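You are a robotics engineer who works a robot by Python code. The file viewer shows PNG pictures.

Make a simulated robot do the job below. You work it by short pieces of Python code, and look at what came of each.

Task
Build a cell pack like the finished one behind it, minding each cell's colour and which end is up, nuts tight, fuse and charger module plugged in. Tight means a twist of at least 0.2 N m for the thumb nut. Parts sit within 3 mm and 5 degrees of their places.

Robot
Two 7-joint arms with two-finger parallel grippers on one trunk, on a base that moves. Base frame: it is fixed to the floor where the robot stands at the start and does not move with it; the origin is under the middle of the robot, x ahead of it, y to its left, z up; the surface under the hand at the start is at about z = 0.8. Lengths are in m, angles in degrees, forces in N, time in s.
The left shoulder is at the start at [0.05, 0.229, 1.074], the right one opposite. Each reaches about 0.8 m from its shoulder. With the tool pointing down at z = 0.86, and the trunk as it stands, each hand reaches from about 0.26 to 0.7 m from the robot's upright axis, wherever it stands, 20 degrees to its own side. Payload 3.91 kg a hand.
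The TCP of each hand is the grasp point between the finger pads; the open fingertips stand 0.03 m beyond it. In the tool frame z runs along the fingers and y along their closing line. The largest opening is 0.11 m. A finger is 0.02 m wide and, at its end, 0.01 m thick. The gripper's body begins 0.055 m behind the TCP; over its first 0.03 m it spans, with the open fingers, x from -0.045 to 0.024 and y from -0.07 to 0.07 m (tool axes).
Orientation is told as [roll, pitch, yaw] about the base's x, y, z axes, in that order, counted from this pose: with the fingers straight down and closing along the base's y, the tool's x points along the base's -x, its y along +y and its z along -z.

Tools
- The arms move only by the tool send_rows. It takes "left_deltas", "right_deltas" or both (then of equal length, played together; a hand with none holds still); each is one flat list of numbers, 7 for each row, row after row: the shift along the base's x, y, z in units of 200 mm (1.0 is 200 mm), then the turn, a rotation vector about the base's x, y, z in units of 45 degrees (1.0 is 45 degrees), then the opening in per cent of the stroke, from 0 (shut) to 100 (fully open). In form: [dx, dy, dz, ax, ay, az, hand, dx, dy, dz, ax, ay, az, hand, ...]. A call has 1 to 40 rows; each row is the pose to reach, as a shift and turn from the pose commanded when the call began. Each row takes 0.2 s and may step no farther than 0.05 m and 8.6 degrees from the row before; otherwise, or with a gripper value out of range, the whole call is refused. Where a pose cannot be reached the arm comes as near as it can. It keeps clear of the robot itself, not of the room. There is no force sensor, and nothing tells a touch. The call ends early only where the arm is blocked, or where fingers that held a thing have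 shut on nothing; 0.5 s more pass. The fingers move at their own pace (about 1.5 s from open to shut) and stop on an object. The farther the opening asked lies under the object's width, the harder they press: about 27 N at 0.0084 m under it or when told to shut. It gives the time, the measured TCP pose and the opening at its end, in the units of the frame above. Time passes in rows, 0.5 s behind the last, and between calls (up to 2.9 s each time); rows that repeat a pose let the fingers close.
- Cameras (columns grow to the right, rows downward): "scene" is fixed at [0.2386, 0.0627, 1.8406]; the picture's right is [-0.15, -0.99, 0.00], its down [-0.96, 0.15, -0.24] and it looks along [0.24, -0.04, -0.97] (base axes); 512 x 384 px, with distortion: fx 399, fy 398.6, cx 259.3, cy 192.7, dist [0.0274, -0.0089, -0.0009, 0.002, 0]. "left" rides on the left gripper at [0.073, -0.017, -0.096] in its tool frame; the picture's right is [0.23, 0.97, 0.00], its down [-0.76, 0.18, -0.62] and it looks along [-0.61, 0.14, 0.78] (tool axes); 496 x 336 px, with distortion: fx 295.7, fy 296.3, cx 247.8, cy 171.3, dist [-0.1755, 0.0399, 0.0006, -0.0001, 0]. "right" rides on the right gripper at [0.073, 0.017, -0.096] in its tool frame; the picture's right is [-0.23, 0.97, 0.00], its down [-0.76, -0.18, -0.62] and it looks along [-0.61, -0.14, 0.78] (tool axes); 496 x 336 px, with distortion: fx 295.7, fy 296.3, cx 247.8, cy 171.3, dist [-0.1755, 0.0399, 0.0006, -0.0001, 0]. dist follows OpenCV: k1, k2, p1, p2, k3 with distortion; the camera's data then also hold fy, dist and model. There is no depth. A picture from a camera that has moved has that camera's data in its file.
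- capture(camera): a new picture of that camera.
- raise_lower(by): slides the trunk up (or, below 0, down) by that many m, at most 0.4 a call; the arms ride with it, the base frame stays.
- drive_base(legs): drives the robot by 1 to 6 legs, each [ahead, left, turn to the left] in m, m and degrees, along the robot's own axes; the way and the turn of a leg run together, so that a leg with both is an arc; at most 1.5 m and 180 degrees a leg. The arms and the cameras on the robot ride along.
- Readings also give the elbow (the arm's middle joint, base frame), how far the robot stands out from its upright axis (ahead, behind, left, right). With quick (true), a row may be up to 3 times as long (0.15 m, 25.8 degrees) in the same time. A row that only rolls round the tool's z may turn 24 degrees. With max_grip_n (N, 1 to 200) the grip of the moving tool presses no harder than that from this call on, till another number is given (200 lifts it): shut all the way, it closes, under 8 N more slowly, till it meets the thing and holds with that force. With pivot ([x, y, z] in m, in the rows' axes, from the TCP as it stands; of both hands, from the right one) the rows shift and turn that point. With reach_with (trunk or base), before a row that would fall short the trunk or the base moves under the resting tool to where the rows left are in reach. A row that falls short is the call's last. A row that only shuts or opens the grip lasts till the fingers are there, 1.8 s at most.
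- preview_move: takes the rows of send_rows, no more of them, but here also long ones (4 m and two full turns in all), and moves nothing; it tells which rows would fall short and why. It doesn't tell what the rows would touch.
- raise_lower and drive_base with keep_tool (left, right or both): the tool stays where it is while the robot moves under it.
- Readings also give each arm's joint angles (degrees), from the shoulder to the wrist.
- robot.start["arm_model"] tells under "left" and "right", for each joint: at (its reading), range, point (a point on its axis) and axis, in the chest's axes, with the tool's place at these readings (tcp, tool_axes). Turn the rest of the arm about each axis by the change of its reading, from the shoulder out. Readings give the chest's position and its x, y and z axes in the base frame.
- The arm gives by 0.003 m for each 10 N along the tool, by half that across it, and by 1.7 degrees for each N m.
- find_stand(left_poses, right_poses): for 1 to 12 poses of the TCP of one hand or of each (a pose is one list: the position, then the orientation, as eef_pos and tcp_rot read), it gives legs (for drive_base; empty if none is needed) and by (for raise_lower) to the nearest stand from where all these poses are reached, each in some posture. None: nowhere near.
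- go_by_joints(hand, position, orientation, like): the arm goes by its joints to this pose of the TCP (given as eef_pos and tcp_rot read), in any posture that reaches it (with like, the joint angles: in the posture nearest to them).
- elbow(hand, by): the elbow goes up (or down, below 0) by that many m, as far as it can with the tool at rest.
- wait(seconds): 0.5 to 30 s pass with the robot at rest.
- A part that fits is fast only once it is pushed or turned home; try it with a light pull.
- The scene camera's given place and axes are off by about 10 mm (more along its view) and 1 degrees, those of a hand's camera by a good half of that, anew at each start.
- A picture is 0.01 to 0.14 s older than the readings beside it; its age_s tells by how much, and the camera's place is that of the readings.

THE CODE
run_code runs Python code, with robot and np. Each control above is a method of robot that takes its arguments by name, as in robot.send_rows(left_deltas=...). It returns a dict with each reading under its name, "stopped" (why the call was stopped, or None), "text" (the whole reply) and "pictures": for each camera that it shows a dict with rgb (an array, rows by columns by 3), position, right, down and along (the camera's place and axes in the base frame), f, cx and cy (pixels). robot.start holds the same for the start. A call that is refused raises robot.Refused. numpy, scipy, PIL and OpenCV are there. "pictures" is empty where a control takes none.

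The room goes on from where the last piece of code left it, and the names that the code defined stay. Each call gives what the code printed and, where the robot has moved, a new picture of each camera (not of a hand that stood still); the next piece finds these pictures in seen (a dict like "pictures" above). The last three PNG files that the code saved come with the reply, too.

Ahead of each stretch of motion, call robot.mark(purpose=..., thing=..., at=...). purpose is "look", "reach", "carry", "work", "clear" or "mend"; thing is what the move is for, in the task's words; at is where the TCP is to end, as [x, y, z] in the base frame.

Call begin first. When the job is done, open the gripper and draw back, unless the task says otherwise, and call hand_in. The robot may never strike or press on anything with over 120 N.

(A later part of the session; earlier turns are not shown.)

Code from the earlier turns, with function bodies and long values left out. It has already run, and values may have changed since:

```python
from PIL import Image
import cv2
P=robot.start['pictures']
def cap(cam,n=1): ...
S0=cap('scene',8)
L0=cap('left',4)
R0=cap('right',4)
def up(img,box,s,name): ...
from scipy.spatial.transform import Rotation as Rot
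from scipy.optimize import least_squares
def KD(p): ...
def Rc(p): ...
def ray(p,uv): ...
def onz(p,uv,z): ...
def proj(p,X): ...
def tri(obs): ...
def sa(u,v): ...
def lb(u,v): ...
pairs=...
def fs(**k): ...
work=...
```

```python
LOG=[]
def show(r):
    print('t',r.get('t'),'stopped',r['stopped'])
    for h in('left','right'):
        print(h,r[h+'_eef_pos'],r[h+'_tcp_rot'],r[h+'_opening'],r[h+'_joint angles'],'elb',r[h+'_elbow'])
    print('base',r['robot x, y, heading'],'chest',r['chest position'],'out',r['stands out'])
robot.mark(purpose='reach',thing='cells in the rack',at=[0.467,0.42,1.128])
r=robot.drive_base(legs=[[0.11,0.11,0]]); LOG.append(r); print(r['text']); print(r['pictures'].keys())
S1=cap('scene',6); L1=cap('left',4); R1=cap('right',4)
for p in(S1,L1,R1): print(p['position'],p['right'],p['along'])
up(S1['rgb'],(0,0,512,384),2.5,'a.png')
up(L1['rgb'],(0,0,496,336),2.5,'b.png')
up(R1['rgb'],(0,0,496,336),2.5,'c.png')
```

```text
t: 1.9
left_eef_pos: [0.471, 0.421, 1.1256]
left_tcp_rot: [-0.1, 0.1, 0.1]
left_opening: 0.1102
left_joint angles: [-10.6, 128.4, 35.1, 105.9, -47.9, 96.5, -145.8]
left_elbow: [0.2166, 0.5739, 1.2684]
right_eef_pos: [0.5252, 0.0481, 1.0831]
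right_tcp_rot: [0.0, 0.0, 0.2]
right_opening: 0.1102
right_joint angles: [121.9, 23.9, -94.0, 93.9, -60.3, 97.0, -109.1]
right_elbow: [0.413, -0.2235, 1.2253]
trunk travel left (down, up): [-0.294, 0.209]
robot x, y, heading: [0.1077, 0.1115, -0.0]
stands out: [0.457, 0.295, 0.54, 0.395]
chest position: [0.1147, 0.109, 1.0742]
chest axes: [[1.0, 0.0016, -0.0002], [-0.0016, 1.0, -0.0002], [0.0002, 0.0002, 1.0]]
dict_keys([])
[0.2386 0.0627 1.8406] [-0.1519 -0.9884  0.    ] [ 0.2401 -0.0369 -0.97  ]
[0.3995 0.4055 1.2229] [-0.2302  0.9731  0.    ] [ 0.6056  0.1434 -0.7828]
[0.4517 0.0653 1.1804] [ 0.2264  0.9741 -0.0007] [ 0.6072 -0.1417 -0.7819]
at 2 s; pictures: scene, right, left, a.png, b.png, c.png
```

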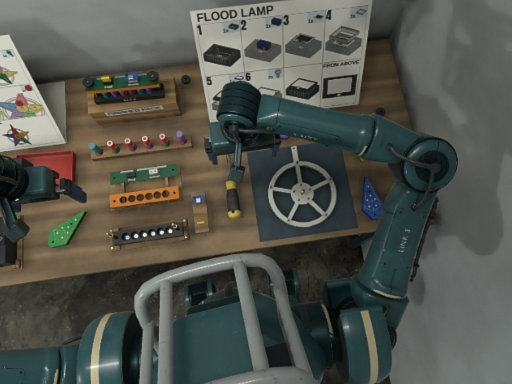

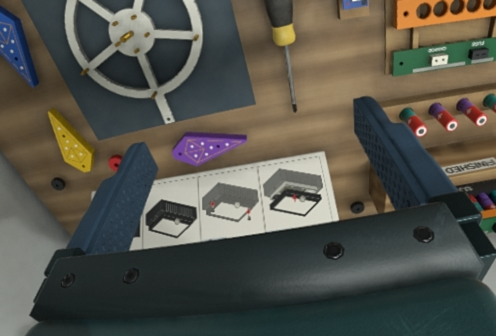

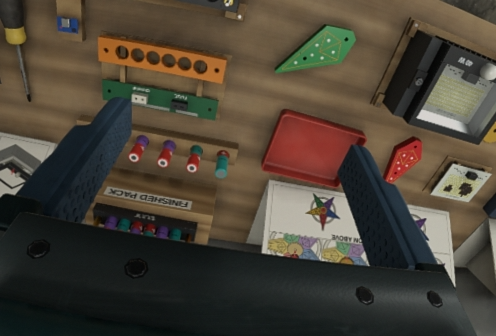

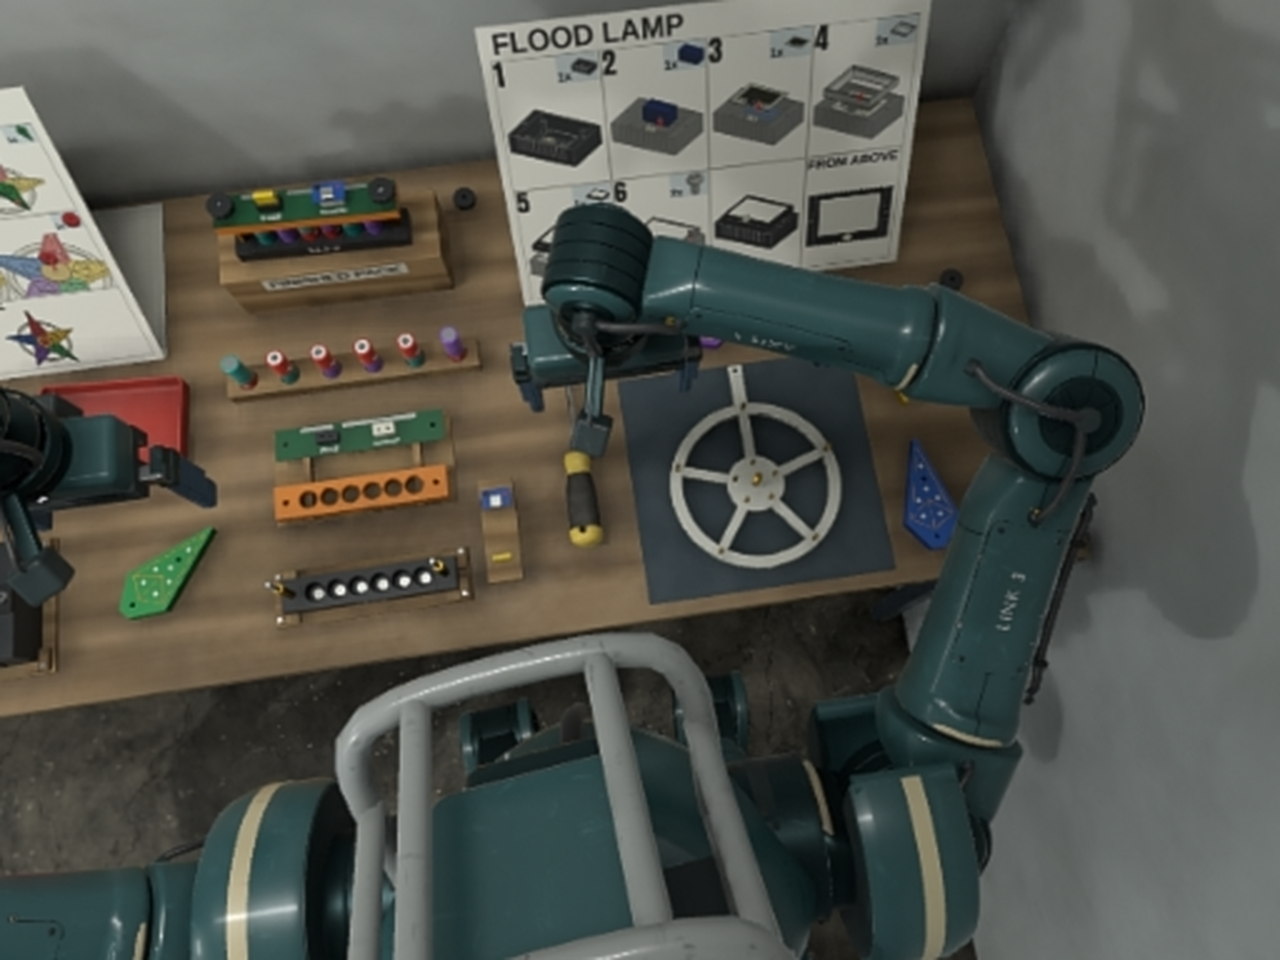

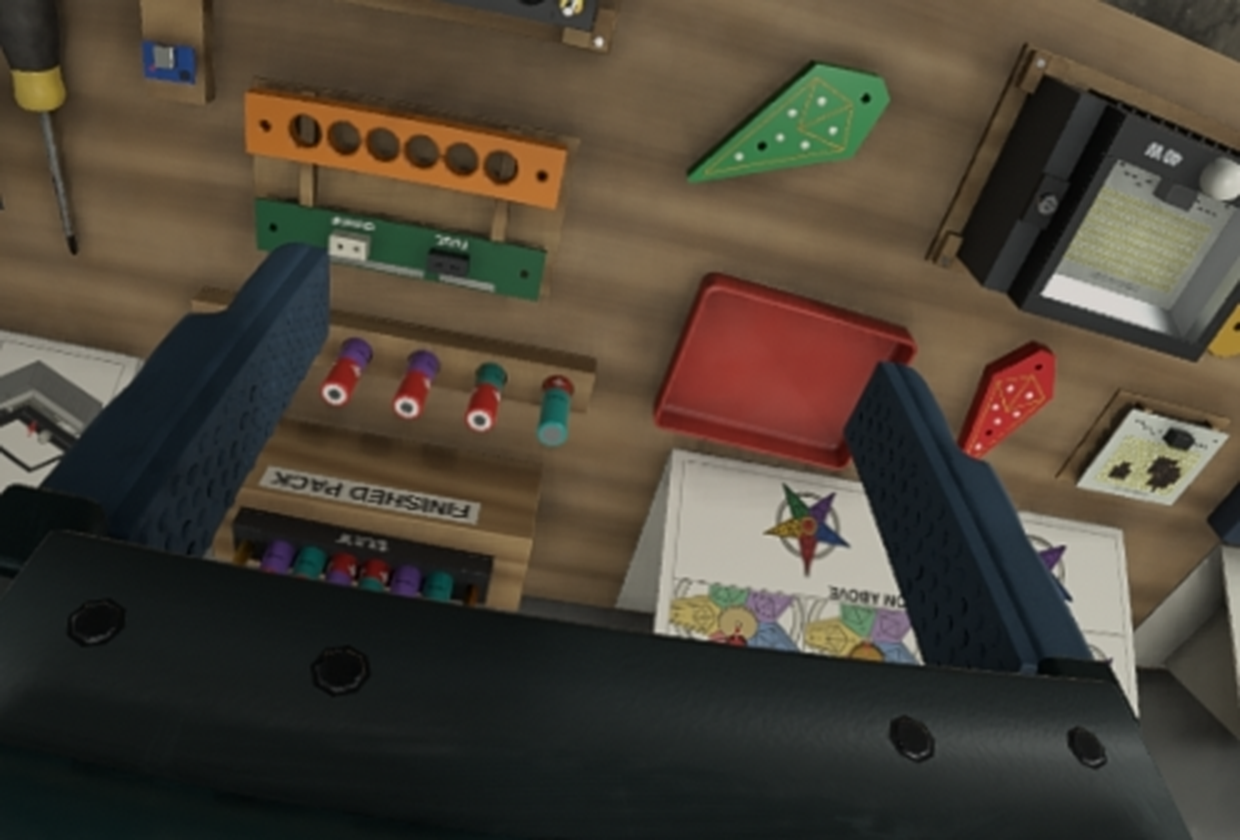

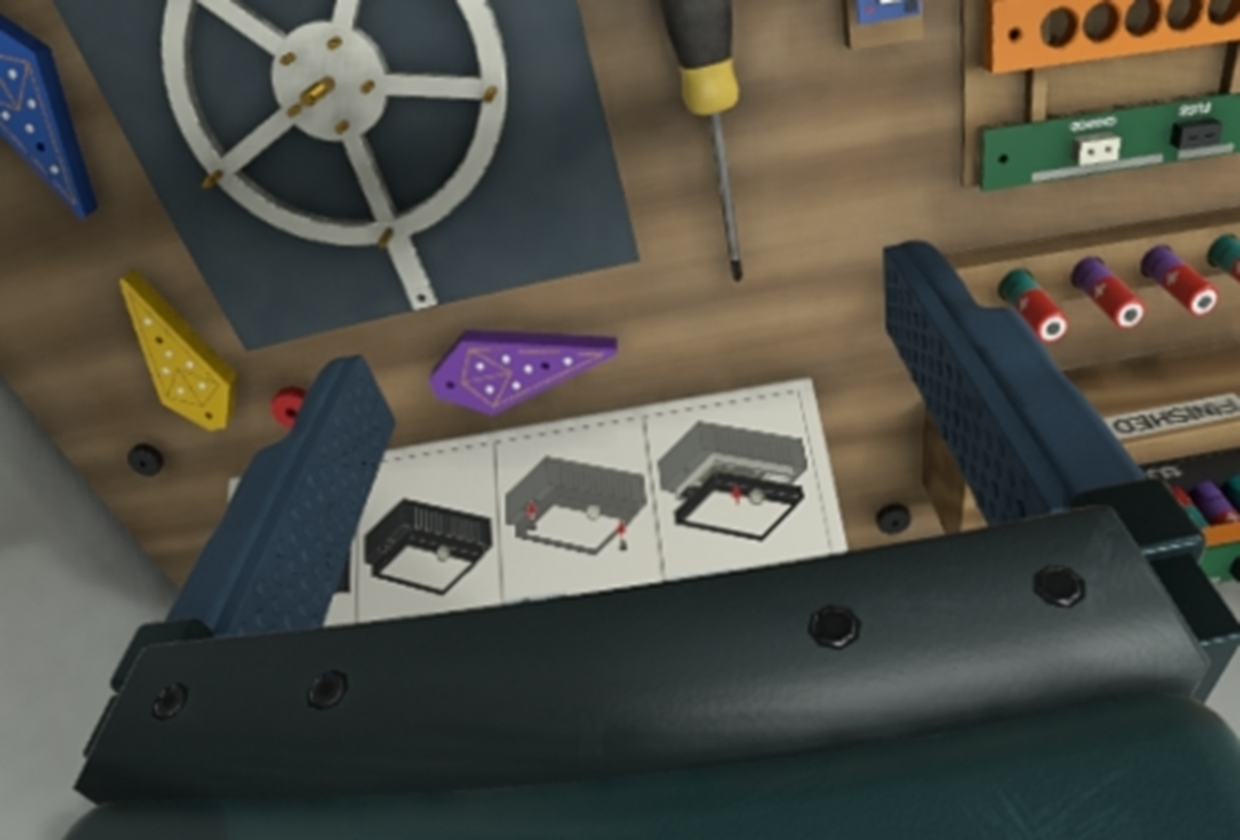

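```python
from PIL import ImageDraw
def zoom(p,box,s,name=None,pts=None,lines=None,step=10,gamma=1.0):
    img=p['rgb'] if isinstance(p,dict) else p
    if gamma!=1: img=(255*(img/255.)**gamma).astype(np.uint8)
    x0,y0,x1,y1=[int(v) for v in box]
    im=Image.fromarray(img).crop((x0,y0,x1,y1)).resize((int((x1-x0)*s),int((y1-y0)*s)),Image.BICUBIC)
    d=ImageDraw.Draw(im)
    f=lambda u,v:((u-x0+.5)*s,(v-y0+.5)*s)
    if step:
        for u in range((x0//step+1)*step,x1,step):
            X=f(u,0)[0]; d.line([(X,0),(X,6)],fill=(255,255,0)); d.text((X-8,7),str(u),fill=(255,255,0))
        for v in range((y0//step+1)*step,y1,step):
            Y=f(0,v)[1]; d.line([(0,Y),(6,Y)],fill=(255,255,0)); d.text((8,Y-5),str(v),fill=(255,255,0))
    if pts is not None:
        for u,v in pts:
            X,Y=f(u,v); d.line([(X-4,Y),(X+4,Y)],fill=(255,0,255)); d.line([(X,Y-4),(X,Y+4)],fill=(255,0,255))
    if lines is not None:
        for i,l in enumerate(lines):
            col=(0,255,255)
            if isinstance(l,tuple): l,col=l
            d.line([f(u,v) for u,v in l],fill=col)
    if name: im.save(name)
    return im
def montage(ims,name,cols=None):
    cols=cols or len(ims); w=max(i.width for i in ims); h=max(i.height for i in ims); rows=(len(ims)+cols-1)//cols
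    M=Image.new('RGB',(w*cols,h*rows))
    for k,i in enumerate(ims): M.paste(i,((k%cols)*w,(k//cols)*h))
    M.save(name)
def blob(p,uv,r,sign,ch=None):
    g=p['f32'].mean(2) if ch is None else p['f32']@np.array(ch,float)
    u,v=uv
    for it in range(6):
        n=int(r*4)+1; a=np.arange(-n,n+1)/4.; U,V=np.meshgrid(a,a); rr=np.hypot(U,V)
        w=sign*cv2.remap(g.astype(np.float32),(U+u).astype(np.float32),(V+v).astype(np.float32),cv2.INTER_CUBIC)
        bg=np.median(w[(rr>r-0.6)&(rr<=r)]); pk=w[rr<r].max()
        ww=np.clip((w-bg)/(pk-bg+1e-6)-0.3,0,0.4)*(rr<r)
        u+=(ww*U).sum()/ww.sum(); v+=(ww*V).sum()/ww.sum()
    return np.array([u,v])
q=lambda u,v:((u+.5)/2.5-.5,(v+.5)/2.5-.5)
VIEW={'S':S1,'L0':L0,'L1':L1,'R0':R0,'R1':R1}
OBS={}
def add(view,name,uv,r=0,sign=0,ch=None):
    uv=np.array(uv,float)
    if r: 
        u2=blob(VIEW[view],uv,r,sign,ch)
        if np.linalg.norm(u2-uv)>1.5: print('moved',view,name,uv,u2)
        uv=u2
    OBS[(view,name)]=uv
G=[0,1,0]
for k,(a,b) in pairs.items():
    if k in('cell2','cell3','cell4','cell5'): add('S',k,sa(*a),4.5,1,[0,0,1]); add('L0',k,lb(*b),2.8,-1)
    elif k[:3]=='pcb': add('S',k,sa(*a),2.5,-1,G); add('L0',k,lb(*b),3.5,-1,G)
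    elif k[:2]=='or': add('S',k,sa(*a),2.8,-1); add('L0',k,lb(*b),4,-1)
    elif k[:4]=='slot': add('S',k,sa(*a),4,1); add('L0',k,lb(*b),5.5,1)
    elif k[:5]=='screw': add('S',k,sa(*a),2.5,1,[0,0,1]); add('L0',k,lb(*b),3,1,[0,0,1])
    elif k in('cell1','cell6'): add('S',k,sa(*a)); add('L0',k,lb(*b))
add('S','slot2',q(339,590),4,1); add('S','slot1',q(318,593),4,1); add('L0','slot2',lb(746,260),5.5,1); add('L0','slot1',lb(818,276),5.5,1)
add('S','screw3',q(281,622),2.5,1,[0,0,1]); add('L0','screw3',lb(967,242),3,1,[0,0,1])
add('S','screw4',q(280,578),2.5,1,[0,0,1]); add('L1','screw4',q(599,42),3.5,1,[0,0,1])
add('L1','orR',q(265,125),4,-1); add('L1','orL',q(541,175),4,-1); add('L1','pcbR',q(273,227),3.5,-1,G); add('L1','pcbL',q(524,273),3.5,-1,G)
add('L1','cell4',q(335,393),3.2,-1); add('L1','cell3',q(407,406),3.2,-1); add('L1','cell2',q(480,420),3.2,-1); add('L1','cell1',q(552,433))
add('R1','orR',q(1014,33),4,-1); add('R1','pcbR',q(1003,158),3.5,-1,G); add('R1','cell5',q(1052,327),3.2,-1); add('R1','cell4',q(1130,314),3.2,-1); add('R1','cell3',q(1204,301),3.2,-1)
add('R0','orR',q(1186,215),3.5,-1); add('R0','pcbR',q(1157,307),3,-1,G); add('R0','cell5',q(1189,450),2.8,-1)
add('S','nut1',q(463,197)); add('R1','nut1',q(893,520)); add('S','nut2',q(951,279)); add('R1','nut2',q(144,461))
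add('S','tab',q(735,371),2,-1); add('R0','tab',q(645,413),2.5,-1); add('R1','tab',q(422,297),2.5,-1)
add('S','matFL',q(618,381)); add('R0','matFL',q(842,385)); add('R1','matFL',q(638,260))
add('S','matNL',q(650,603)); add('S','matNR',q(895,569)); add('R0','matNR',q(305,97)); add('R0','matFR',q(465,452)); add('R1','matFR',q(247,350)); add('S','matFR',q(850,351)); add('L0','matNL',q(129,15))
add('S','tip',q(566,366)); add('R1','tip',q(737,279)); add('L1','tip',q(73,253))
def corr(p,c,dp=np.zeros(6)):
    R=Rc(p); R2=Rot.from_rotvec(dp[3:]).as_matrix()@R@Rot.from_rotvec(c[3:6]).as_matrix()
    o=dict(p); o['position']=np.array(p['position'])+R@c[:3]+dp[:3]; o['right'],o['down'],o['along']=R2.T
    return o
CAL={'S':np.zeros(6),'L':np.zeros(6),'R':np.zeros(6)}; DP={}; PT={}
def BA(extra=None,verbose=True):
    global CAL,DP,PT
    names=sorted({n for v,n in OBS if sum(1 for vv,nn in OBS if nn==n)>=2})
    views=[v for v in VIEW if v[0]!='S' and any(vv==v for vv,nn in OBS)]
    x0=np.concatenate([CAL['S'],CAL['L'],CAL['R']]+[DP.get(v,np.zeros(6)) for v in views]+[PT[n] if n in PT else tri([(VIEW[v],OBS[(v,nn)]) for v,nn in OBS if nn==n])[0] for n in names])
    idx={v:[i for i,n in enumerate(names) if (v,n) in OBS] for v in ['S']+views}
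    uv={v:np.array([OBS[(v,names[i])] for i in idx[v]]) for v in idx}
    def un(x): return dict(zip('SLR',x[:18].reshape(3,6))),dict(zip(views,x[18:18+6*len(views)].reshape(-1,6))),x[18+6*len(views):].reshape(-1,3)
    def f(x,rep=False):
        c,dp,X=un(x); res=[c['S']/np.r_[.01,.01,.02,[.015]*3],c['L']/np.r_[.005,.005,.008,[.008]*3],c['R']/np.r_[.005,.005,.008,[.008]*3]]
        for v in views: res.append(dp[v]/np.r_[[.0008]*3,[.0015]*3])
        for v in idx:
            if not idx[v]: continue
            e=proj(corr(VIEW[v],c[v[0]],dp.get(v,np.zeros(6))),X[idx[v]])-uv[v]
            if rep: print(v,len(e),'rms %.2f'%np.sqrt((e**2).mean()),'dp',np.round(dp.get(v,np.zeros(6))*np.r_[[1000]*3,[57.3]*3],2),[(names[i],np.round(a,1).tolist()) for i,a in zip(idx[v],e) if np.abs(a).max()>0.8])
            e=e.ravel()/0.3; res.append(e/(1+(e/2.5)**2)**.25)
        if extra: res.append(extra(dict(zip(names,X)),c))
        return np.concatenate(res)
    s=least_squares(f,x0,x_scale=1e-3); CAL,DP,X=un(s.x); PT=dict(zip(names,X))
    if verbose:
        f(s.x,True); sd=np.sqrt(np.diag(np.linalg.inv(s.jac.T@s.jac))); cs,_,Xs=un(sd)
        for k in CAL: print(k,np.round(CAL[k]*np.r_[[1000]*3,[57.3]*3],2),'+-',np.round(cs[k]*np.r_[[1000]*3,[57.3]*3],2))
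        for n,a,b in zip(names,X,Xs): print(n,a,np.round(b*1000,1))
def extra0(X,c):
    r=[]
    for g in (['slot%d'%i for i in range(1,7)],['cell2','cell3','cell4','cell5'],['orL','orR'],['pcbL','pcbR'],['screw1','screw2','screw3','screw4'],['matFL','matFR','matNL','matNR'],['nut1','nut2']):
        z=np.array([X[n][2] for n in g if n in X]); r+=list((z-z.mean())/0.0002)
    return np.array(r)
BA(extra0)
montage([zoom(L1,(85,195,215,250),8,step=0).rotate(180),zoom(R1,(440,180,496,235),8,step=0).rotate(180)],'a.png',1)
```

```text
moved L0 screw2 [170.8  83.6] [170.7334  85.3259]
S 28 rms 0.16 dp [0. 0. 0. 0. 0. 0.] []
L0 20 rms 0.09 dp [ 0.24  0.01 -0.41 -0.03  0.02  0.03] []
L1 10 rms 0.09 dp [-0.26  0.01  0.38  0.02 -0.01 -0.04] []
R0 7 rms 0.13 dp [-0.2  -0.12  0.54 -0.01 -0.01  0.  ] []
R1 11 rms 0.12 dp [ 0.19  0.13 -0.5   0.01 -0.   -0.  ] []
S [ 2.4  -3.66 10.98  0.75  0.1  -0.38] +- [6.07 6.35 6.38 0.37 0.33 0.24]
L [ 0.6  -1.21  1.89  0.43 -0.2   0.16] +- [3.82 3.72 5.36 0.27 0.29 0.24]
R [ 0.15  0.77 -4.17 -0.16  0.04  0.04] +- [3.69 3.7  5.41 0.3  0.21 0.23]
cell1 [0.6862 0.4288 0.8617] [5.3 4.3 5.9]
cell2 [0.6852 0.3832 0.8636] [5.2 4.1 5.6]
cell3 [0.6854 0.3381 0.8636] [5.1 4.  5.6]
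cell4 [0.6853 0.293  0.8636] [5.1 4.  5.6]
cell5 [0.6854 0.2478 0.8636] [5.1 3.9 5.6]
cell6 [0.6869 0.2029 0.8616] [5.2 3.9 5.9]
matFL [0.6352 0.0336 0.7948] [5.2 4.  5.7]
matFR [ 0.634  -0.2258  0.7947] [5.4 4.8 5.7]
matNL [0.3853 0.0342 0.7948] [4.7 3.9 5.7]
matNR [ 0.3847 -0.2253  0.7948] [4.9 4.6 5.7]
nut1 [0.8793 0.1778 0.8034] [6.4 4.4 6.3]
nut2 [ 0.6966 -0.3532  0.8034] [5.8 5.7 6.3]
orL [0.5419 0.3943 0.8201] [4.9 4.1 5.6]
orR [0.5419 0.2378 0.8201] [4.8 3.8 5.6]
pcbL [0.6083 0.394  0.811 ] [5.  4.2 5.7]
pcbR [0.6082 0.2375 0.811 ] [5.  3.9 5.7]
screw1 [0.4222 0.2215 0.8117] [4.7 3.7 5.8]
screw2 [0.4676 0.2214 0.8117] [4.8 3.8 5.8]
screw3 [0.422  0.4097 0.8117] [4.7 4.1 5.8]
screw4 [0.4666 0.41   0.8117] [4.8 4.1 5.8]
slot1 [0.4443 0.3705 0.8062] [4.8 4.  5.9]
slot2 [0.4445 0.3485 0.8062] [4.8 3.9 5.9]
slot3 [0.4444 0.3264 0.8062] [4.8 3.9 5.9]
slot4 [0.4444 0.3045 0.8062] [4.7 3.8 5.9]
slot5 [0.4444 0.2823 0.8062] [4.7 3.8 5.9]
slot6 [0.4445 0.2604 0.8062] [4.7 3.8 5.9]
tab [ 0.6266 -0.0962  0.7985] [5.2 4.3 5.9]
tip [0.6574 0.0874 0.7997] [5.2 3.9 6.1]
at 2 s; pictures: a.png
```

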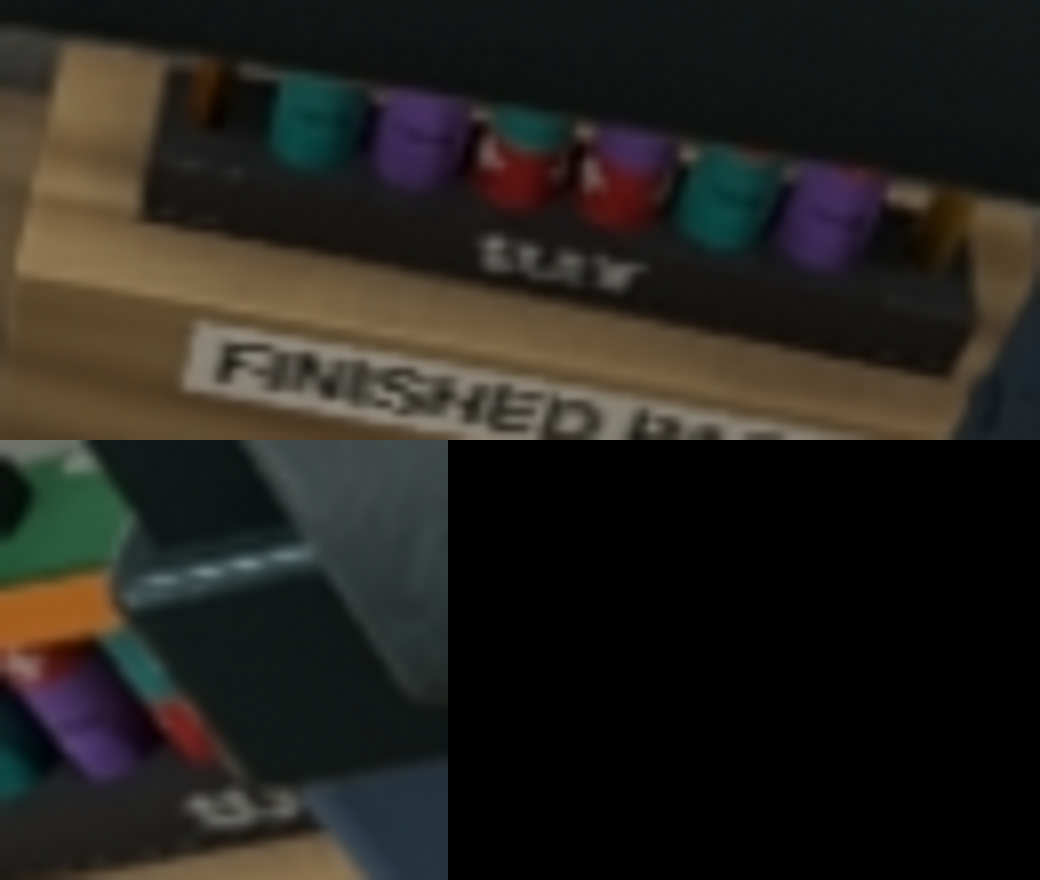

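```python
def Rz(a): return Rot.from_euler('z',a,degrees=True)
def RPY(r,p,y): return Rot.from_euler('xyz',[r,p,y],degrees=True)
CMD={'left':dict(p=np.array([0.471,0.4205,1.1265]),e=np.array([0.,0,0]),o=0.11),'right':dict(p=np.array([0.525,0.048,1.0837]),e=np.array([0.,0,0.1]),o=0.11)}
HIST=[]
def plan(h,wps,smooth=1.5):
    c=CMD[h]; S=[np.r_[c['p'],c['e'],c['o']]]; T=[0.]
    for w in wps:
        s=S[-1].copy()
        if 'p' in w: s[:3]=w['p']
        if 'd' in w: s[:3]+=w['d']
        if 'z' in w: s[2]=w['z']
        if 'e' in w: s[3:6]=w['e']
        if 'yaw' in w: s[5]=w['yaw']
        if 'o' in w: s[6]=w['o']
        dt=max(np.linalg.norm(s[:3]-S[-1][:3])/w.get('v',0.035),np.linalg.norm(s[3:6]-S[-1][3:6])/w.get('w',7.5),w.get('n',0.3))
        S.append(s); T.append(T[-1]+dt)
    S=np.array(S); T=np.array(T); N=int(np.ceil(T[-1]+smooth-1e-6)); T=T*(N-smooth)/T[-1]
    out=[]
    for k in range(1,N+1):
        ts=np.linspace(k-smooth,k,15); out.append([np.interp(ts,T,S[:,j]).mean() for j in range(7)])
    out=np.array(out); out[-1]=S[-1]; return out
def rows(h,st):
    c=CMD[h]; R0_=RPY(*c['e']); fl=[]
    for s in st:
        rv=(RPY(*s[3:6])*R0_.inv()).as_rotvec(degrees=True)
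        if np.allclose(s[3:5],c['e'][:2]): rv=np.array([0,0,s[5]-c['e'][2]])
        fl+=list((s[:3]-c['p'])/0.2)+list(rv/45)+[float(np.clip(s[6]/0.11*100,0,100))]
    return [float(v) for v in fl]
def mv(left=None,right=None,preview=False,smooth=1.5,quiet=False,**kw):
    st={h:(w if isinstance(w,np.ndarray) else plan(h,w,smooth)) for h,w in(('left',left),('right',right)) if w is not None}
    N=max(len(s) for s in st.values())
    st={h:np.vstack([s]+[s[-1:]]*(N-len(s))) for h,s in st.items()}
    a={h+'_deltas':rows(h,s) for h,s in st.items()}
    if preview:
        r=robot.preview_move(**a); print(N,r['text']); return r
    r=robot.send_rows(**a,**kw); LOG.append({k:v for k,v in r.items() if k!='pictures'})
    for h,s in st.items():
        CMD[h]=dict(p=s[-1,:3].copy(),e=s[-1,3:6].copy(),o=s[-1,6])
        HIST.append((h,s[-1].copy(),np.array(r[h+'_eef_pos']),np.array(r[h+'_tcp_rot']),np.array(r[h+'_joint angles'])))
        if not quiet: print(h,N,'rows t',r['t'],'cmd',s[-1,:3],'err mm',np.round((np.array(r[h+'_eef_pos'])-s[-1,:3])*1000,1),'rot',r[h+'_tcp_rot'],'open',r[h+'_opening'],'q',r[h+'_joint angles'],'trunk',r['trunk travel left (down, up)'])
    if r['stopped']: print('STOPPED',r['text']); raise RuntimeError('stopped: '+str(r['stopped']))
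    return r
def cv_(v): return corr(VIEW[v],CAL[v[0]],DP.get(v,np.zeros(6)))
def snap(cam,name,n=3):
    p=cap(cam,n); VIEW[name]=p
    if cam!='scene': p['cmd']={k:np.copy(v) for k,v in CMD[cam].items()}; p['read']=LOG[-1]
    return p
Sc=cv_('S')
print('stand foot',onz(Sc,q(246,310),0.795),onz(Sc,q(452,287),0.795))
print('sign foot',onz(Sc,q(525,305),0.795),onz(Sc,q(895,260),0.795),'star',onz(Sc,q(165,358),0.795))
for z in(0.85,0.86,0.95,0.96,1.0,1.02): print(z,onz(Sc,q(220,283),z),onz(Sc,q(441,258),z),onz(Sc,q(435,190),z),'nuts',onz(Sc,q(219,205),z),onz(Sc,q(381,190),z),'sign',onz(Sc,q(476,27),z))
mv(left=[dict(p=[0.66,0.387,0.98],yaw=90,o=0.044),dict(p=[0.685,0.383,0.87])],preview=True)
robot.mark(purpose='reach',thing='teal cell, plus end up',at=[0.685,0.383,0.87])
r=mv(left=[dict(p=[0.66,0.387,0.98],yaw=90,o=0.044)]); print(r['pictures'].keys())
snap('left','L2'); print(VIEW['L2']['position'])
zoom(VIEW['L2'],(0,0,496,336),2.5,'a.png',pts=proj(cv_('L2'),list(PT.values())),step=20)
```

```text
stand foot [0.778  0.4338 0.795 ] [0.7734 0.2031 0.795 ]
sign foot [0.7397 0.124  0.795 ] [ 0.7334 -0.2988  0.795 ] star [0.7329 0.5244 0.795 ]
0.85 [0.7849 0.4397 0.85  ] [0.7809 0.2039 0.85  ] [0.8635 0.2026 0.85  ] nuts [0.8781 0.4369 0.85  ] [0.8718 0.2612 0.85  ] sign [1.0648 0.1364 0.85  ]
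0.86 [0.7793 0.4358 0.86  ] [0.7754 0.2024 0.86  ] [0.8571 0.2012 0.86  ] nuts [0.8716 0.4331 0.86  ] [0.8654 0.2591 0.86  ] sign [1.0564 0.1356 0.86  ]
0.95 [0.7298 0.4009 0.95  ] [0.7262 0.1892 0.95  ] [0.8003 0.188  0.95  ] nuts [0.8135 0.3984 0.95  ] [0.8078 0.2406 0.95  ] sign [0.9811 0.1286 0.95  ]
0.96 [0.7242 0.3971 0.96  ] [0.7207 0.1877 0.96  ] [0.794  0.1866 0.96  ] nuts [0.807  0.3946 0.96  ] [0.8014 0.2385 0.96  ] sign [0.9728 0.1278 0.96  ]
1.0 [0.7022 0.3816 1.    ] [0.6989 0.1818 1.    ] [0.7688 0.1807 1.    ] nuts [0.7812 0.3792 1.    ] [0.7758 0.2303 1.    ] sign [0.9393 0.1246 1.    ]
1.02 [0.6912 0.3738 1.02  ] [0.6879 0.1788 1.02  ] [0.7562 0.1778 1.02  ] nuts [0.7682 0.3715 1.02  ] [0.763  0.2262 1.02  ] sign [0.9226 0.1231 1.02  ]
17 left hand would fall short: row 16, 17 (row 16: joint 1, 2 at its end (1 is at the shoulder); short by 0.009 m and 0.0 degrees; another posture of the arm reaches the last pose; with reach_with the robot looks for a place from which the rows are in reach)
left 14 rows t 5.1 cmd [0.66  0.387 0.98 ] err mm [0.3 0.6 1.2] rot [0.2, 0.1, 90.1] open 0.0457 q [-53.0, 146.8, 43.1, 74.9, -53.4, 77.7, -65.2] trunk [-0.294, 0.209]
dict_keys([])
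[0.6775 0.3172 1.0757]
at 5 s; pictures: scene, left, a.png
```

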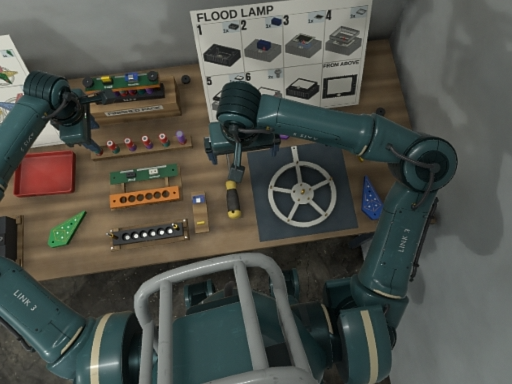

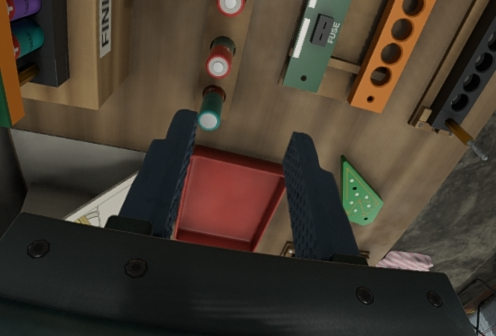

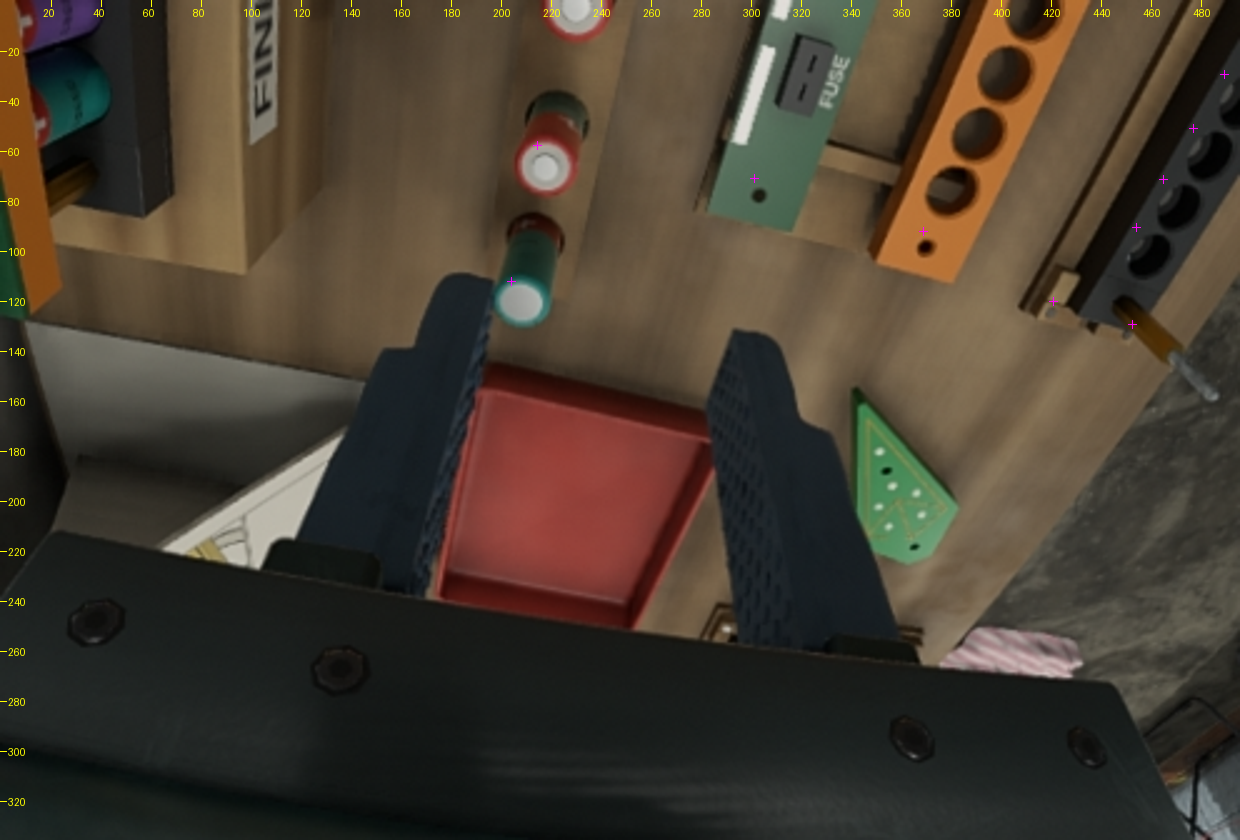

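```python
add('L2','cell2',q(546,166),12,1,[0,0,1]); add('L2','cell1',q(521,302),10.5,1,[1,0,0]); add('L2','pcbL',q(759,195),5.5,-1,G); add('L2','orL',q(926,247),6,-1); add('L2','screw4',q(1051,312))
add('L2','gh1',q(886,471),3.5,-1,G); add('L2','gh2',q(914,547),3.5,-1,G)
add('L1','gh1',q(762,146),3.5,-1,G); add('L1','gh2',q(866,98),3.5,-1,G)
add('L0','gh1',q(861,352),3,-1,G); add('L0','gh2',q(950,316),3,-1,G)
BA(extra0)
AM=robot.start['arm_model']
def fk(h,qd,chest=(0.113,0.11,1.074),hd=0):
    m=AM[h]; R=np.eye(3); t=np.zeros(3); pts=[]
    for a,p,ax,qq in zip(m['at'],m['point'],m['axis'],qd):
        p=np.array(p); pts.append(R@p+t); Ri=Rot.from_rotvec(np.array(ax)/np.linalg.norm(ax)*np.radians(qq-a)).as_matrix()
        t=R@(p-Ri@p)+t; R=R@Ri
    B=Rz(hd).as_matrix()
    return B@(R@np.array(m['tcp'])+t)+chest,B@R@np.array(m['tool_axes']).T,np.array(pts)@B.T+chest
T0=np.diag([-1.,1,-1])
def ik(h,p,e,q0,ez=None,**k):
    Rt=RPY(*e).as_matrix()@T0; rg=np.array(AM[h]['range'])
    def f(qd):
        a,R,pts=fk(h,qd,**k)
        return np.r_[(a-p)*1000,Rot.from_matrix(R@Rt.T).as_rotvec(degrees=True)*3,(qd-q0)*0.003,0 if ez is None else (pts[3,2]-ez)*30]
    s=least_squares(f,np.clip(q0,rg[:,0]+.1,rg[:,1]-.1),bounds=(rg[:,0],rg[:,1])); return s.x,np.linalg.norm(s.fun[:6])
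qn=np.array(LOG[-1]['left_joint angles']); print(fk('left',qn)[0])
for cz in(1.074,1.02):
    for p in([0.685,0.386,0.872],[0.685,0.43,0.872],[0.444,0.372,0.88],[0.444,0.372,0.97]):
        a,e=ik('left',p,[0,0,90],qn,chest=(0.113,0.11,cz)); print(cz,p,a.round(0),round(e,1))
qo=np.array([110,35,-115,75,-60,80,-65.])
for p in([0.685,0.43,0.872],[0.685,0.2,0.872],[0.685,0.34,0.97],[0.444,0.372,0.88],[0.444,0.24,0.97],[0.45,0.18,0.85]):
    a,e=ik('left',p,[0,0,90],qo,ez=1.16); print(p,a.round(0),round(e,1))
```

```text
S 28 rms 0.17 dp [0. 0. 0. 0. 0. 0.] []
L0 22 rms 0.09 dp [ 0.31  0.07 -0.5  -0.03  0.02  0.04] []
L1 12 rms 0.08 dp [-0.32  0.02  0.51  0.01 -0.01 -0.03] []
R0 7 rms 0.14 dp [-0.12 -0.14  0.51 -0.   -0.01  0.  ] []
R1 11 rms 0.12 dp [ 0.06  0.16 -0.46  0.01  0.01 -0.  ] []
L2 7 rms 0.04 dp [ 0.05 -0.09 -0.04 -0.    0.01 -0.02] []
S [ 3.47 -0.85  9.71  0.74 -0.02 -0.46] +- [5.67 5.89 5.71 0.32 0.3  0.23]
L [ 2.28 -3.5  -2.11  0.32 -0.15  0.15] +- [1.69 2.99 3.73 0.17 0.22 0.22]
R [ 0.42 -0.47 -7.68 -0.09  0.15  0.  ] +- [2.56 3.22 3.98 0.27 0.2  0.21]
cell1 [0.6809 0.4299 0.8656] [1.2 1.2 4.8]
cell2 [0.6809 0.3844 0.8663] [1.3 1.2 4.8]
cell3 [0.6811 0.3395 0.8663] [1.4 1.3 4.8]
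cell4 [0.681  0.2944 0.8663] [1.5 1.4 4.8]
cell5 [0.6811 0.2492 0.8663] [1.6 1.5 4.8]
cell6 [0.6827 0.2044 0.8643] [2.1 1.7 5.1]
gh1 [0.4962 0.5114 0.8113] [1.  1.  4.9]
gh2 [0.4555 0.5587 0.8112] [1.1 1.1 4.9]
matFL [0.6316 0.0355 0.7968] [2.3 2.3 5. ]
matFR [ 0.6307 -0.2235  0.7968] [3.2 3.6 5. ]
matNL [0.3817 0.0357 0.7968] [2.2 2.4 5. ]
matNR [ 0.3818 -0.2235  0.7968] [3.  3.6 5. ]
nut1 [0.8753 0.18   0.8053] [3.2 2.3 5.6]
nut2 [ 0.6933 -0.3505  0.8053] [3.9 4.6 5.6]
orL [0.5377 0.3955 0.8228] [1.1 1.  4.8]
orR [0.5379 0.2392 0.8228] [1.4 1.5 4.8]
pcbL [0.6039 0.3952 0.8139] [1.1 1.1 4.9]
pcbR [0.604  0.2389 0.8138] [1.5 1.5 4.9]
screw1 [0.4188 0.2226 0.8126] [1.5 1.6 4.9]
screw2 [0.4643 0.2226 0.8126] [1.5 1.6 4.9]
screw3 [0.4184 0.4112 0.8126] [1.2 1.1 4.9]
screw4 [0.4629 0.4111 0.8126] [1.1 1.  4.9]
slot1 [0.4405 0.3718 0.8081] [1.3 1.2 5.1]
slot2 [0.4407 0.3497 0.8081] [1.3 1.2 5.1]
slot3 [0.4407 0.3276 0.8081] [1.4 1.3 5.1]
slot4 [0.4407 0.3057 0.8081] [1.4 1.3 5.1]
slot5 [0.4407 0.2836 0.8081] [1.4 1.4 5.1]
slot6 [0.4408 0.2616 0.8081] [1.5 1.4 5.1]
tab [ 0.6231 -0.0941  0.8006] [2.8 2.9 5.2]
tip [0.6533 0.0892 0.8025] [2.2 2.2 5.1]
[0.6595 0.3876 0.9802]
1.074 [0.685, 0.386, 0.872] [-66. 147.  44.  73. -59.  65. -64.] 8.2
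1.074 [0.685, 0.43, 0.872] [-66. 147.  39.  67. -55.  67. -73.] 0.0
1.074 [0.444, 0.372, 0.88] [-40. 122.  32. 132. -80.  65. -31.] 0.0
1.074 [0.444, 0.372, 0.97] [-27. 121.  37. 130. -65.  77. -36.] 0.0
1.02 [0.685, 0.386, 0.872] [-65. 147.  51.  69. -61.  76. -65.] 0.0
1.02 [0.685, 0.43, 0.872] [-61. 146.  42.  67. -55.  74. -73.] 0.0
1.02 [0.444, 0.372, 0.88] [-32. 121.  34. 131. -71.  72. -34.] 0.0
1.02 [0.444, 0.372, 0.97] [-22. 122.  41. 125. -57.  85. -39.] 0.0
[0.685, 0.43, 0.872] [ 112.   35. -136.   67.  -59.   69.  -71.] 0.0
[0.685, 0.2, 0.872] [ 109.    9. -129.   63.  -55.   69.  -49.] 0.0
[0.685, 0.34, 0.97] [ 110.   32. -109.   68.  -71.   89.  -57.] 0.0
[0.444, 0.372, 0.88] [ 131.   64. -137.  132.  -83.   72.  -30.] 0.0
[0.444, 0.24, 0.97] [111.  43. -95. 127. -72.  89.  -7.] 0.0
[0.45, 0.18, 0.85] [ 109.   25. -116.  122.  -84.   66.    2.] 0.0
at 5 s; pictures: none, as the robot has not moved
```

```python
NOM={}
def nominal(cam):
    s=-1 if cam=='L' else 1
    p=dict(L0); p['position']=np.array([0.0725,s*0.017,-0.096])
    al=np.array([-0.607,-s*0.1423,0.782]); al/=np.linalg.norm(al); rt=np.cross(al,[0,0,1.]); rt/=np.linalg.norm(rt)
    p['along']=al; p['right']=rt; p['down']=np.cross(al,rt); return p
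for v,rd in(('L0',robot.start),('L1',LOG[0]),('L2',LOG[1]),('R0',robot.start),('R1',LOG[0])):
    h='left' if v[0]=='L' else 'right'; Rt=RPY(*rd[h+'_tcp_rot']).as_matrix()@T0
    print(v,Rt.T@(VIEW[v]['position']-rd[h+'_eef_pos']),Rt.T@VIEW[v]['along'],Rt.T@VIEW[v]['right'])
def toolcam(cam): return corr(nominal(cam),CAL[cam])
def fing(o):
    L=[]
    for s in(-1,1): L.append(np.array([[.01,s*o/2,0],[.01,s*o/2,.03],[-.01,s*o/2,.03],[-.01,s*o/2,0]]))
    return L
tc=toolcam('L')
ims=[zoom(L1,(85,85,155,155),8,lines=[proj(tc,l) for l in fing(.1102)],gamma=.6),zoom(L1,(320,135,390,205),8,lines=[proj(tc,l) for l in fing(.1102)],gamma=.6),
zoom(VIEW['L2'],(145,100,215,170),8,lines=[proj(tc,l) for l in fing(.0457)],gamma=.6),zoom(VIEW['L2'],(265,120,335,190),8,lines=[proj(tc,l) for l in fing(.0457)],gamma=.6)]
montage(ims,'a.png',2)
```

```text
L0 [ 0.0722 -0.0153 -0.0956] [-0.6081  0.1457  0.7804] [ 0.229   0.9734 -0.0032]
L1 [ 0.0717 -0.0155 -0.0971] [-0.6072  0.1437  0.7815] [ 0.2285  0.9735 -0.0013]
L2 [ 0.0706 -0.0167 -0.0944] [-0.6076  0.1416  0.7815] [ 0.226   0.9742 -0.0007]
R0 [ 0.074   0.0172 -0.0952] [-0.6055 -0.1441  0.7827] [-0.2305  0.9731  0.0008]
R1 [ 0.0734  0.0175 -0.0973] [-0.6067 -0.1438  0.7819] [-0.2298  0.9733  0.0007]
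at 5 s; pictures: a.png
```

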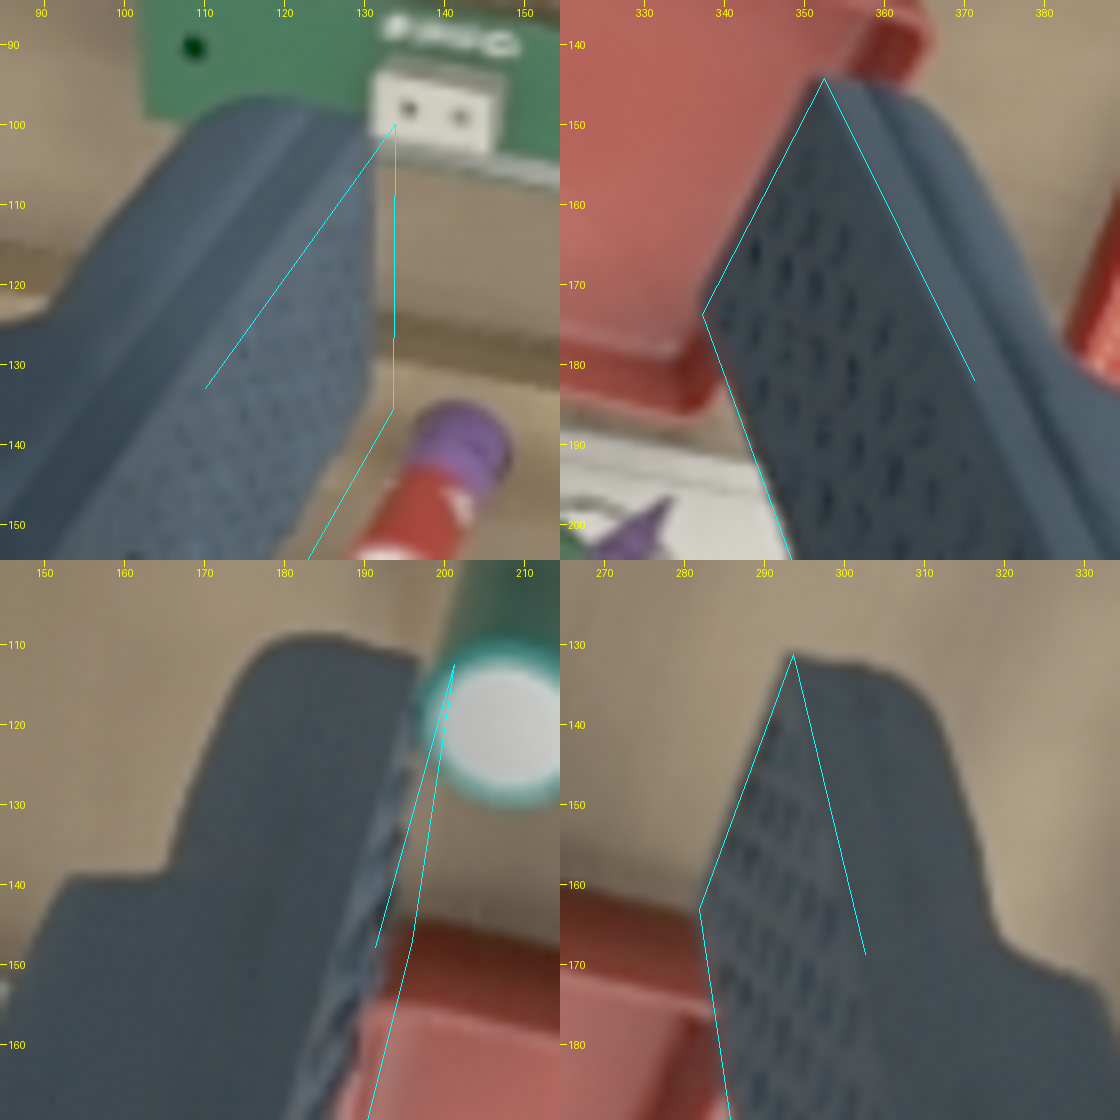

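```python
def nominal(cam):
    s=-1 if cam=='L' else 1
    p=dict(L0); p['position']=np.array([0.0727,s*0.017,-0.096])
    al=np.array([-0.607,-s*0.143,0.7817]); al/=np.linalg.norm(al); rt=np.cross(al,[0,0,1.]); rt/=np.linalg.norm(rt)
    p['along']=al; p['right']=rt; p['down']=np.cross(al,rt); return p
FO={'L':[((1,-1),(130.8,98.5)),((-1,-1),(131.0,133.5)),((1,1),(351.8,144)),((-1,1),(337.2,172.5))]}
def extra1(X,c):
    r=list(extra0(X,c))
    for cam in FO:
        tc=corr(nominal(cam),c[cam])
        for (a,b),uv in FO[cam]: r+=list((proj(tc,[a*.01,b*.0551,.03])[0]-uv)/0.8)
    return np.array(r)
BA(extra1)
tc=toolcam('L')
for uv in((196.8,111.3),(293.5,131.2),(281.8,162.5)): print(onz(tc,uv,0.03))
for _,uv in FO['L']: print(onz(tc,uv,0.03))
tc=toolcam('R')
montage([zoom(R1,(105,130,175,200),8,lines=[proj(tc,l) for l in fing(.1102)],gamma=.6),zoom(R1,(335,85,405,155),8,lines=[proj(tc,l) for l in fing(.1102)],gamma=.6)],'a.png')
zoom(VIEW['L2'],(390,20,496,170),7,'b.png',gamma=.6)
zoom(VIEW['L2'],(180,0,400,135),5,'c.png',gamma=.8)
```

```text
S 28 rms 0.17 dp [0. 0. 0. 0. 0. 0.] []
L0 22 rms 0.09 dp [ 0.28  0.17 -0.54 -0.02  0.01  0.05] []
L1 12 rms 0.09 dp [-0.6  -0.08  0.38  0.01  0.02 -0.04] []
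R0 7 rms 0.13 dp [ 0.06 -0.04  0.48  0.   -0.02  0.01] []
R1 11 rms 0.12 dp [-0.1   0.11 -0.44  0.    0.02 -0.  ] []
L2 7 rms 0.04 dp [ 0.34 -0.15  0.14  0.    0.   -0.03] []
S [ 1.48 -1.63 13.12  0.72 -0.02 -0.52] +- [5.37 5.83 3.15 0.31 0.3  0.17]
L [ 3.   -2.81 -0.47  0.37 -0.16  0.11] +- [0.53 0.45 0.54 0.15 0.16 0.15]
R [ 2.42 -0.65 -6.71 -0.09  0.19 -0.03] +- [1.81 2.16 1.57 0.27 0.18 0.17]
cell1 [0.6803 0.4305 0.8659] [0.9 0.9 1.6]
cell2 [0.6803 0.3852 0.8666] [0.9 0.8 1.6]
cell3 [0.6806 0.3405 0.8666] [1.  0.9 1.6]
cell4 [0.6805 0.2956 0.8666] [1.1 0.9 1.6]
cell5 [0.6807 0.2505 0.8666] [1.1 0.9 1.6]
cell6 [0.6823 0.2059 0.8645] [1.7 1.1 2.2]
gh1 [0.4964 0.5116 0.8116] [0.9 0.9 1.7]
gh2 [0.4559 0.5587 0.8114] [0.9 1.1 1.8]
matFL [0.6316 0.0376 0.7974] [1.6 1.4 1.9]
matFR [ 0.6309 -0.2205  0.7973] [2.2 2.3 1.9]
matNL [0.3826 0.0374 0.7974] [1.3 1.6 1.9]
matNR [ 0.3829 -0.2207  0.7974] [1.9 2.5 1.9]
nut1 [0.8742 0.1818 0.8058] [2.7 1.6 3. ]
nut2 [ 0.6934 -0.3469  0.8058] [2.8 3.3 3. ]
orL [0.5378 0.3962 0.8232] [0.8 0.8 1.4]
orR [0.5381 0.2404 0.8232] [0.9 0.9 1.4]
pcbL [0.6037 0.3959 0.8144] [0.8 0.8 1.6]
pcbR [0.6039 0.2402 0.8143] [1.  0.9 1.6]
screw1 [0.4195 0.2238 0.8129] [1.  1.  1.5]
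screw2 [0.4649 0.2238 0.813 ] [1.1 1.  1.5]
screw3 [0.419  0.4118 0.8129] [0.9 0.9 1.5]
screw4 [0.4633 0.4117 0.8129] [0.9 0.8 1.5]
slot1 [0.441  0.3725 0.8086] [1.1 0.9 2.2]
slot2 [0.4412 0.3505 0.8086] [1.1 0.9 2.2]
slot3 [0.4412 0.3285 0.8086] [1.1 0.9 2.2]
slot4 [0.4412 0.3067 0.8086] [1.1 0.9 2.2]
slot5 [0.4412 0.2846 0.8086] [1.1 0.9 2.2]
slot6 [0.4413 0.2627 0.8086] [1.1 0.9 2.2]
tab [ 0.6233 -0.0916  0.801 ] [2.  1.8 2.4]
tip [0.653  0.0911 0.8032] [1.4 1.3 2. ]
[ 0.0095 -0.0239  0.03  ]
[0.0095 0.0235 0.03  ]
[-0.01    0.0235  0.03  ]
[ 0.0098 -0.0553  0.03  ]
[-0.0096 -0.0551  0.03  ]
[0.0096 0.0552 0.03  ]
[-0.0095  0.0552  0.03  ]
at 5 s; pictures: a.png, b.png, c.png
```

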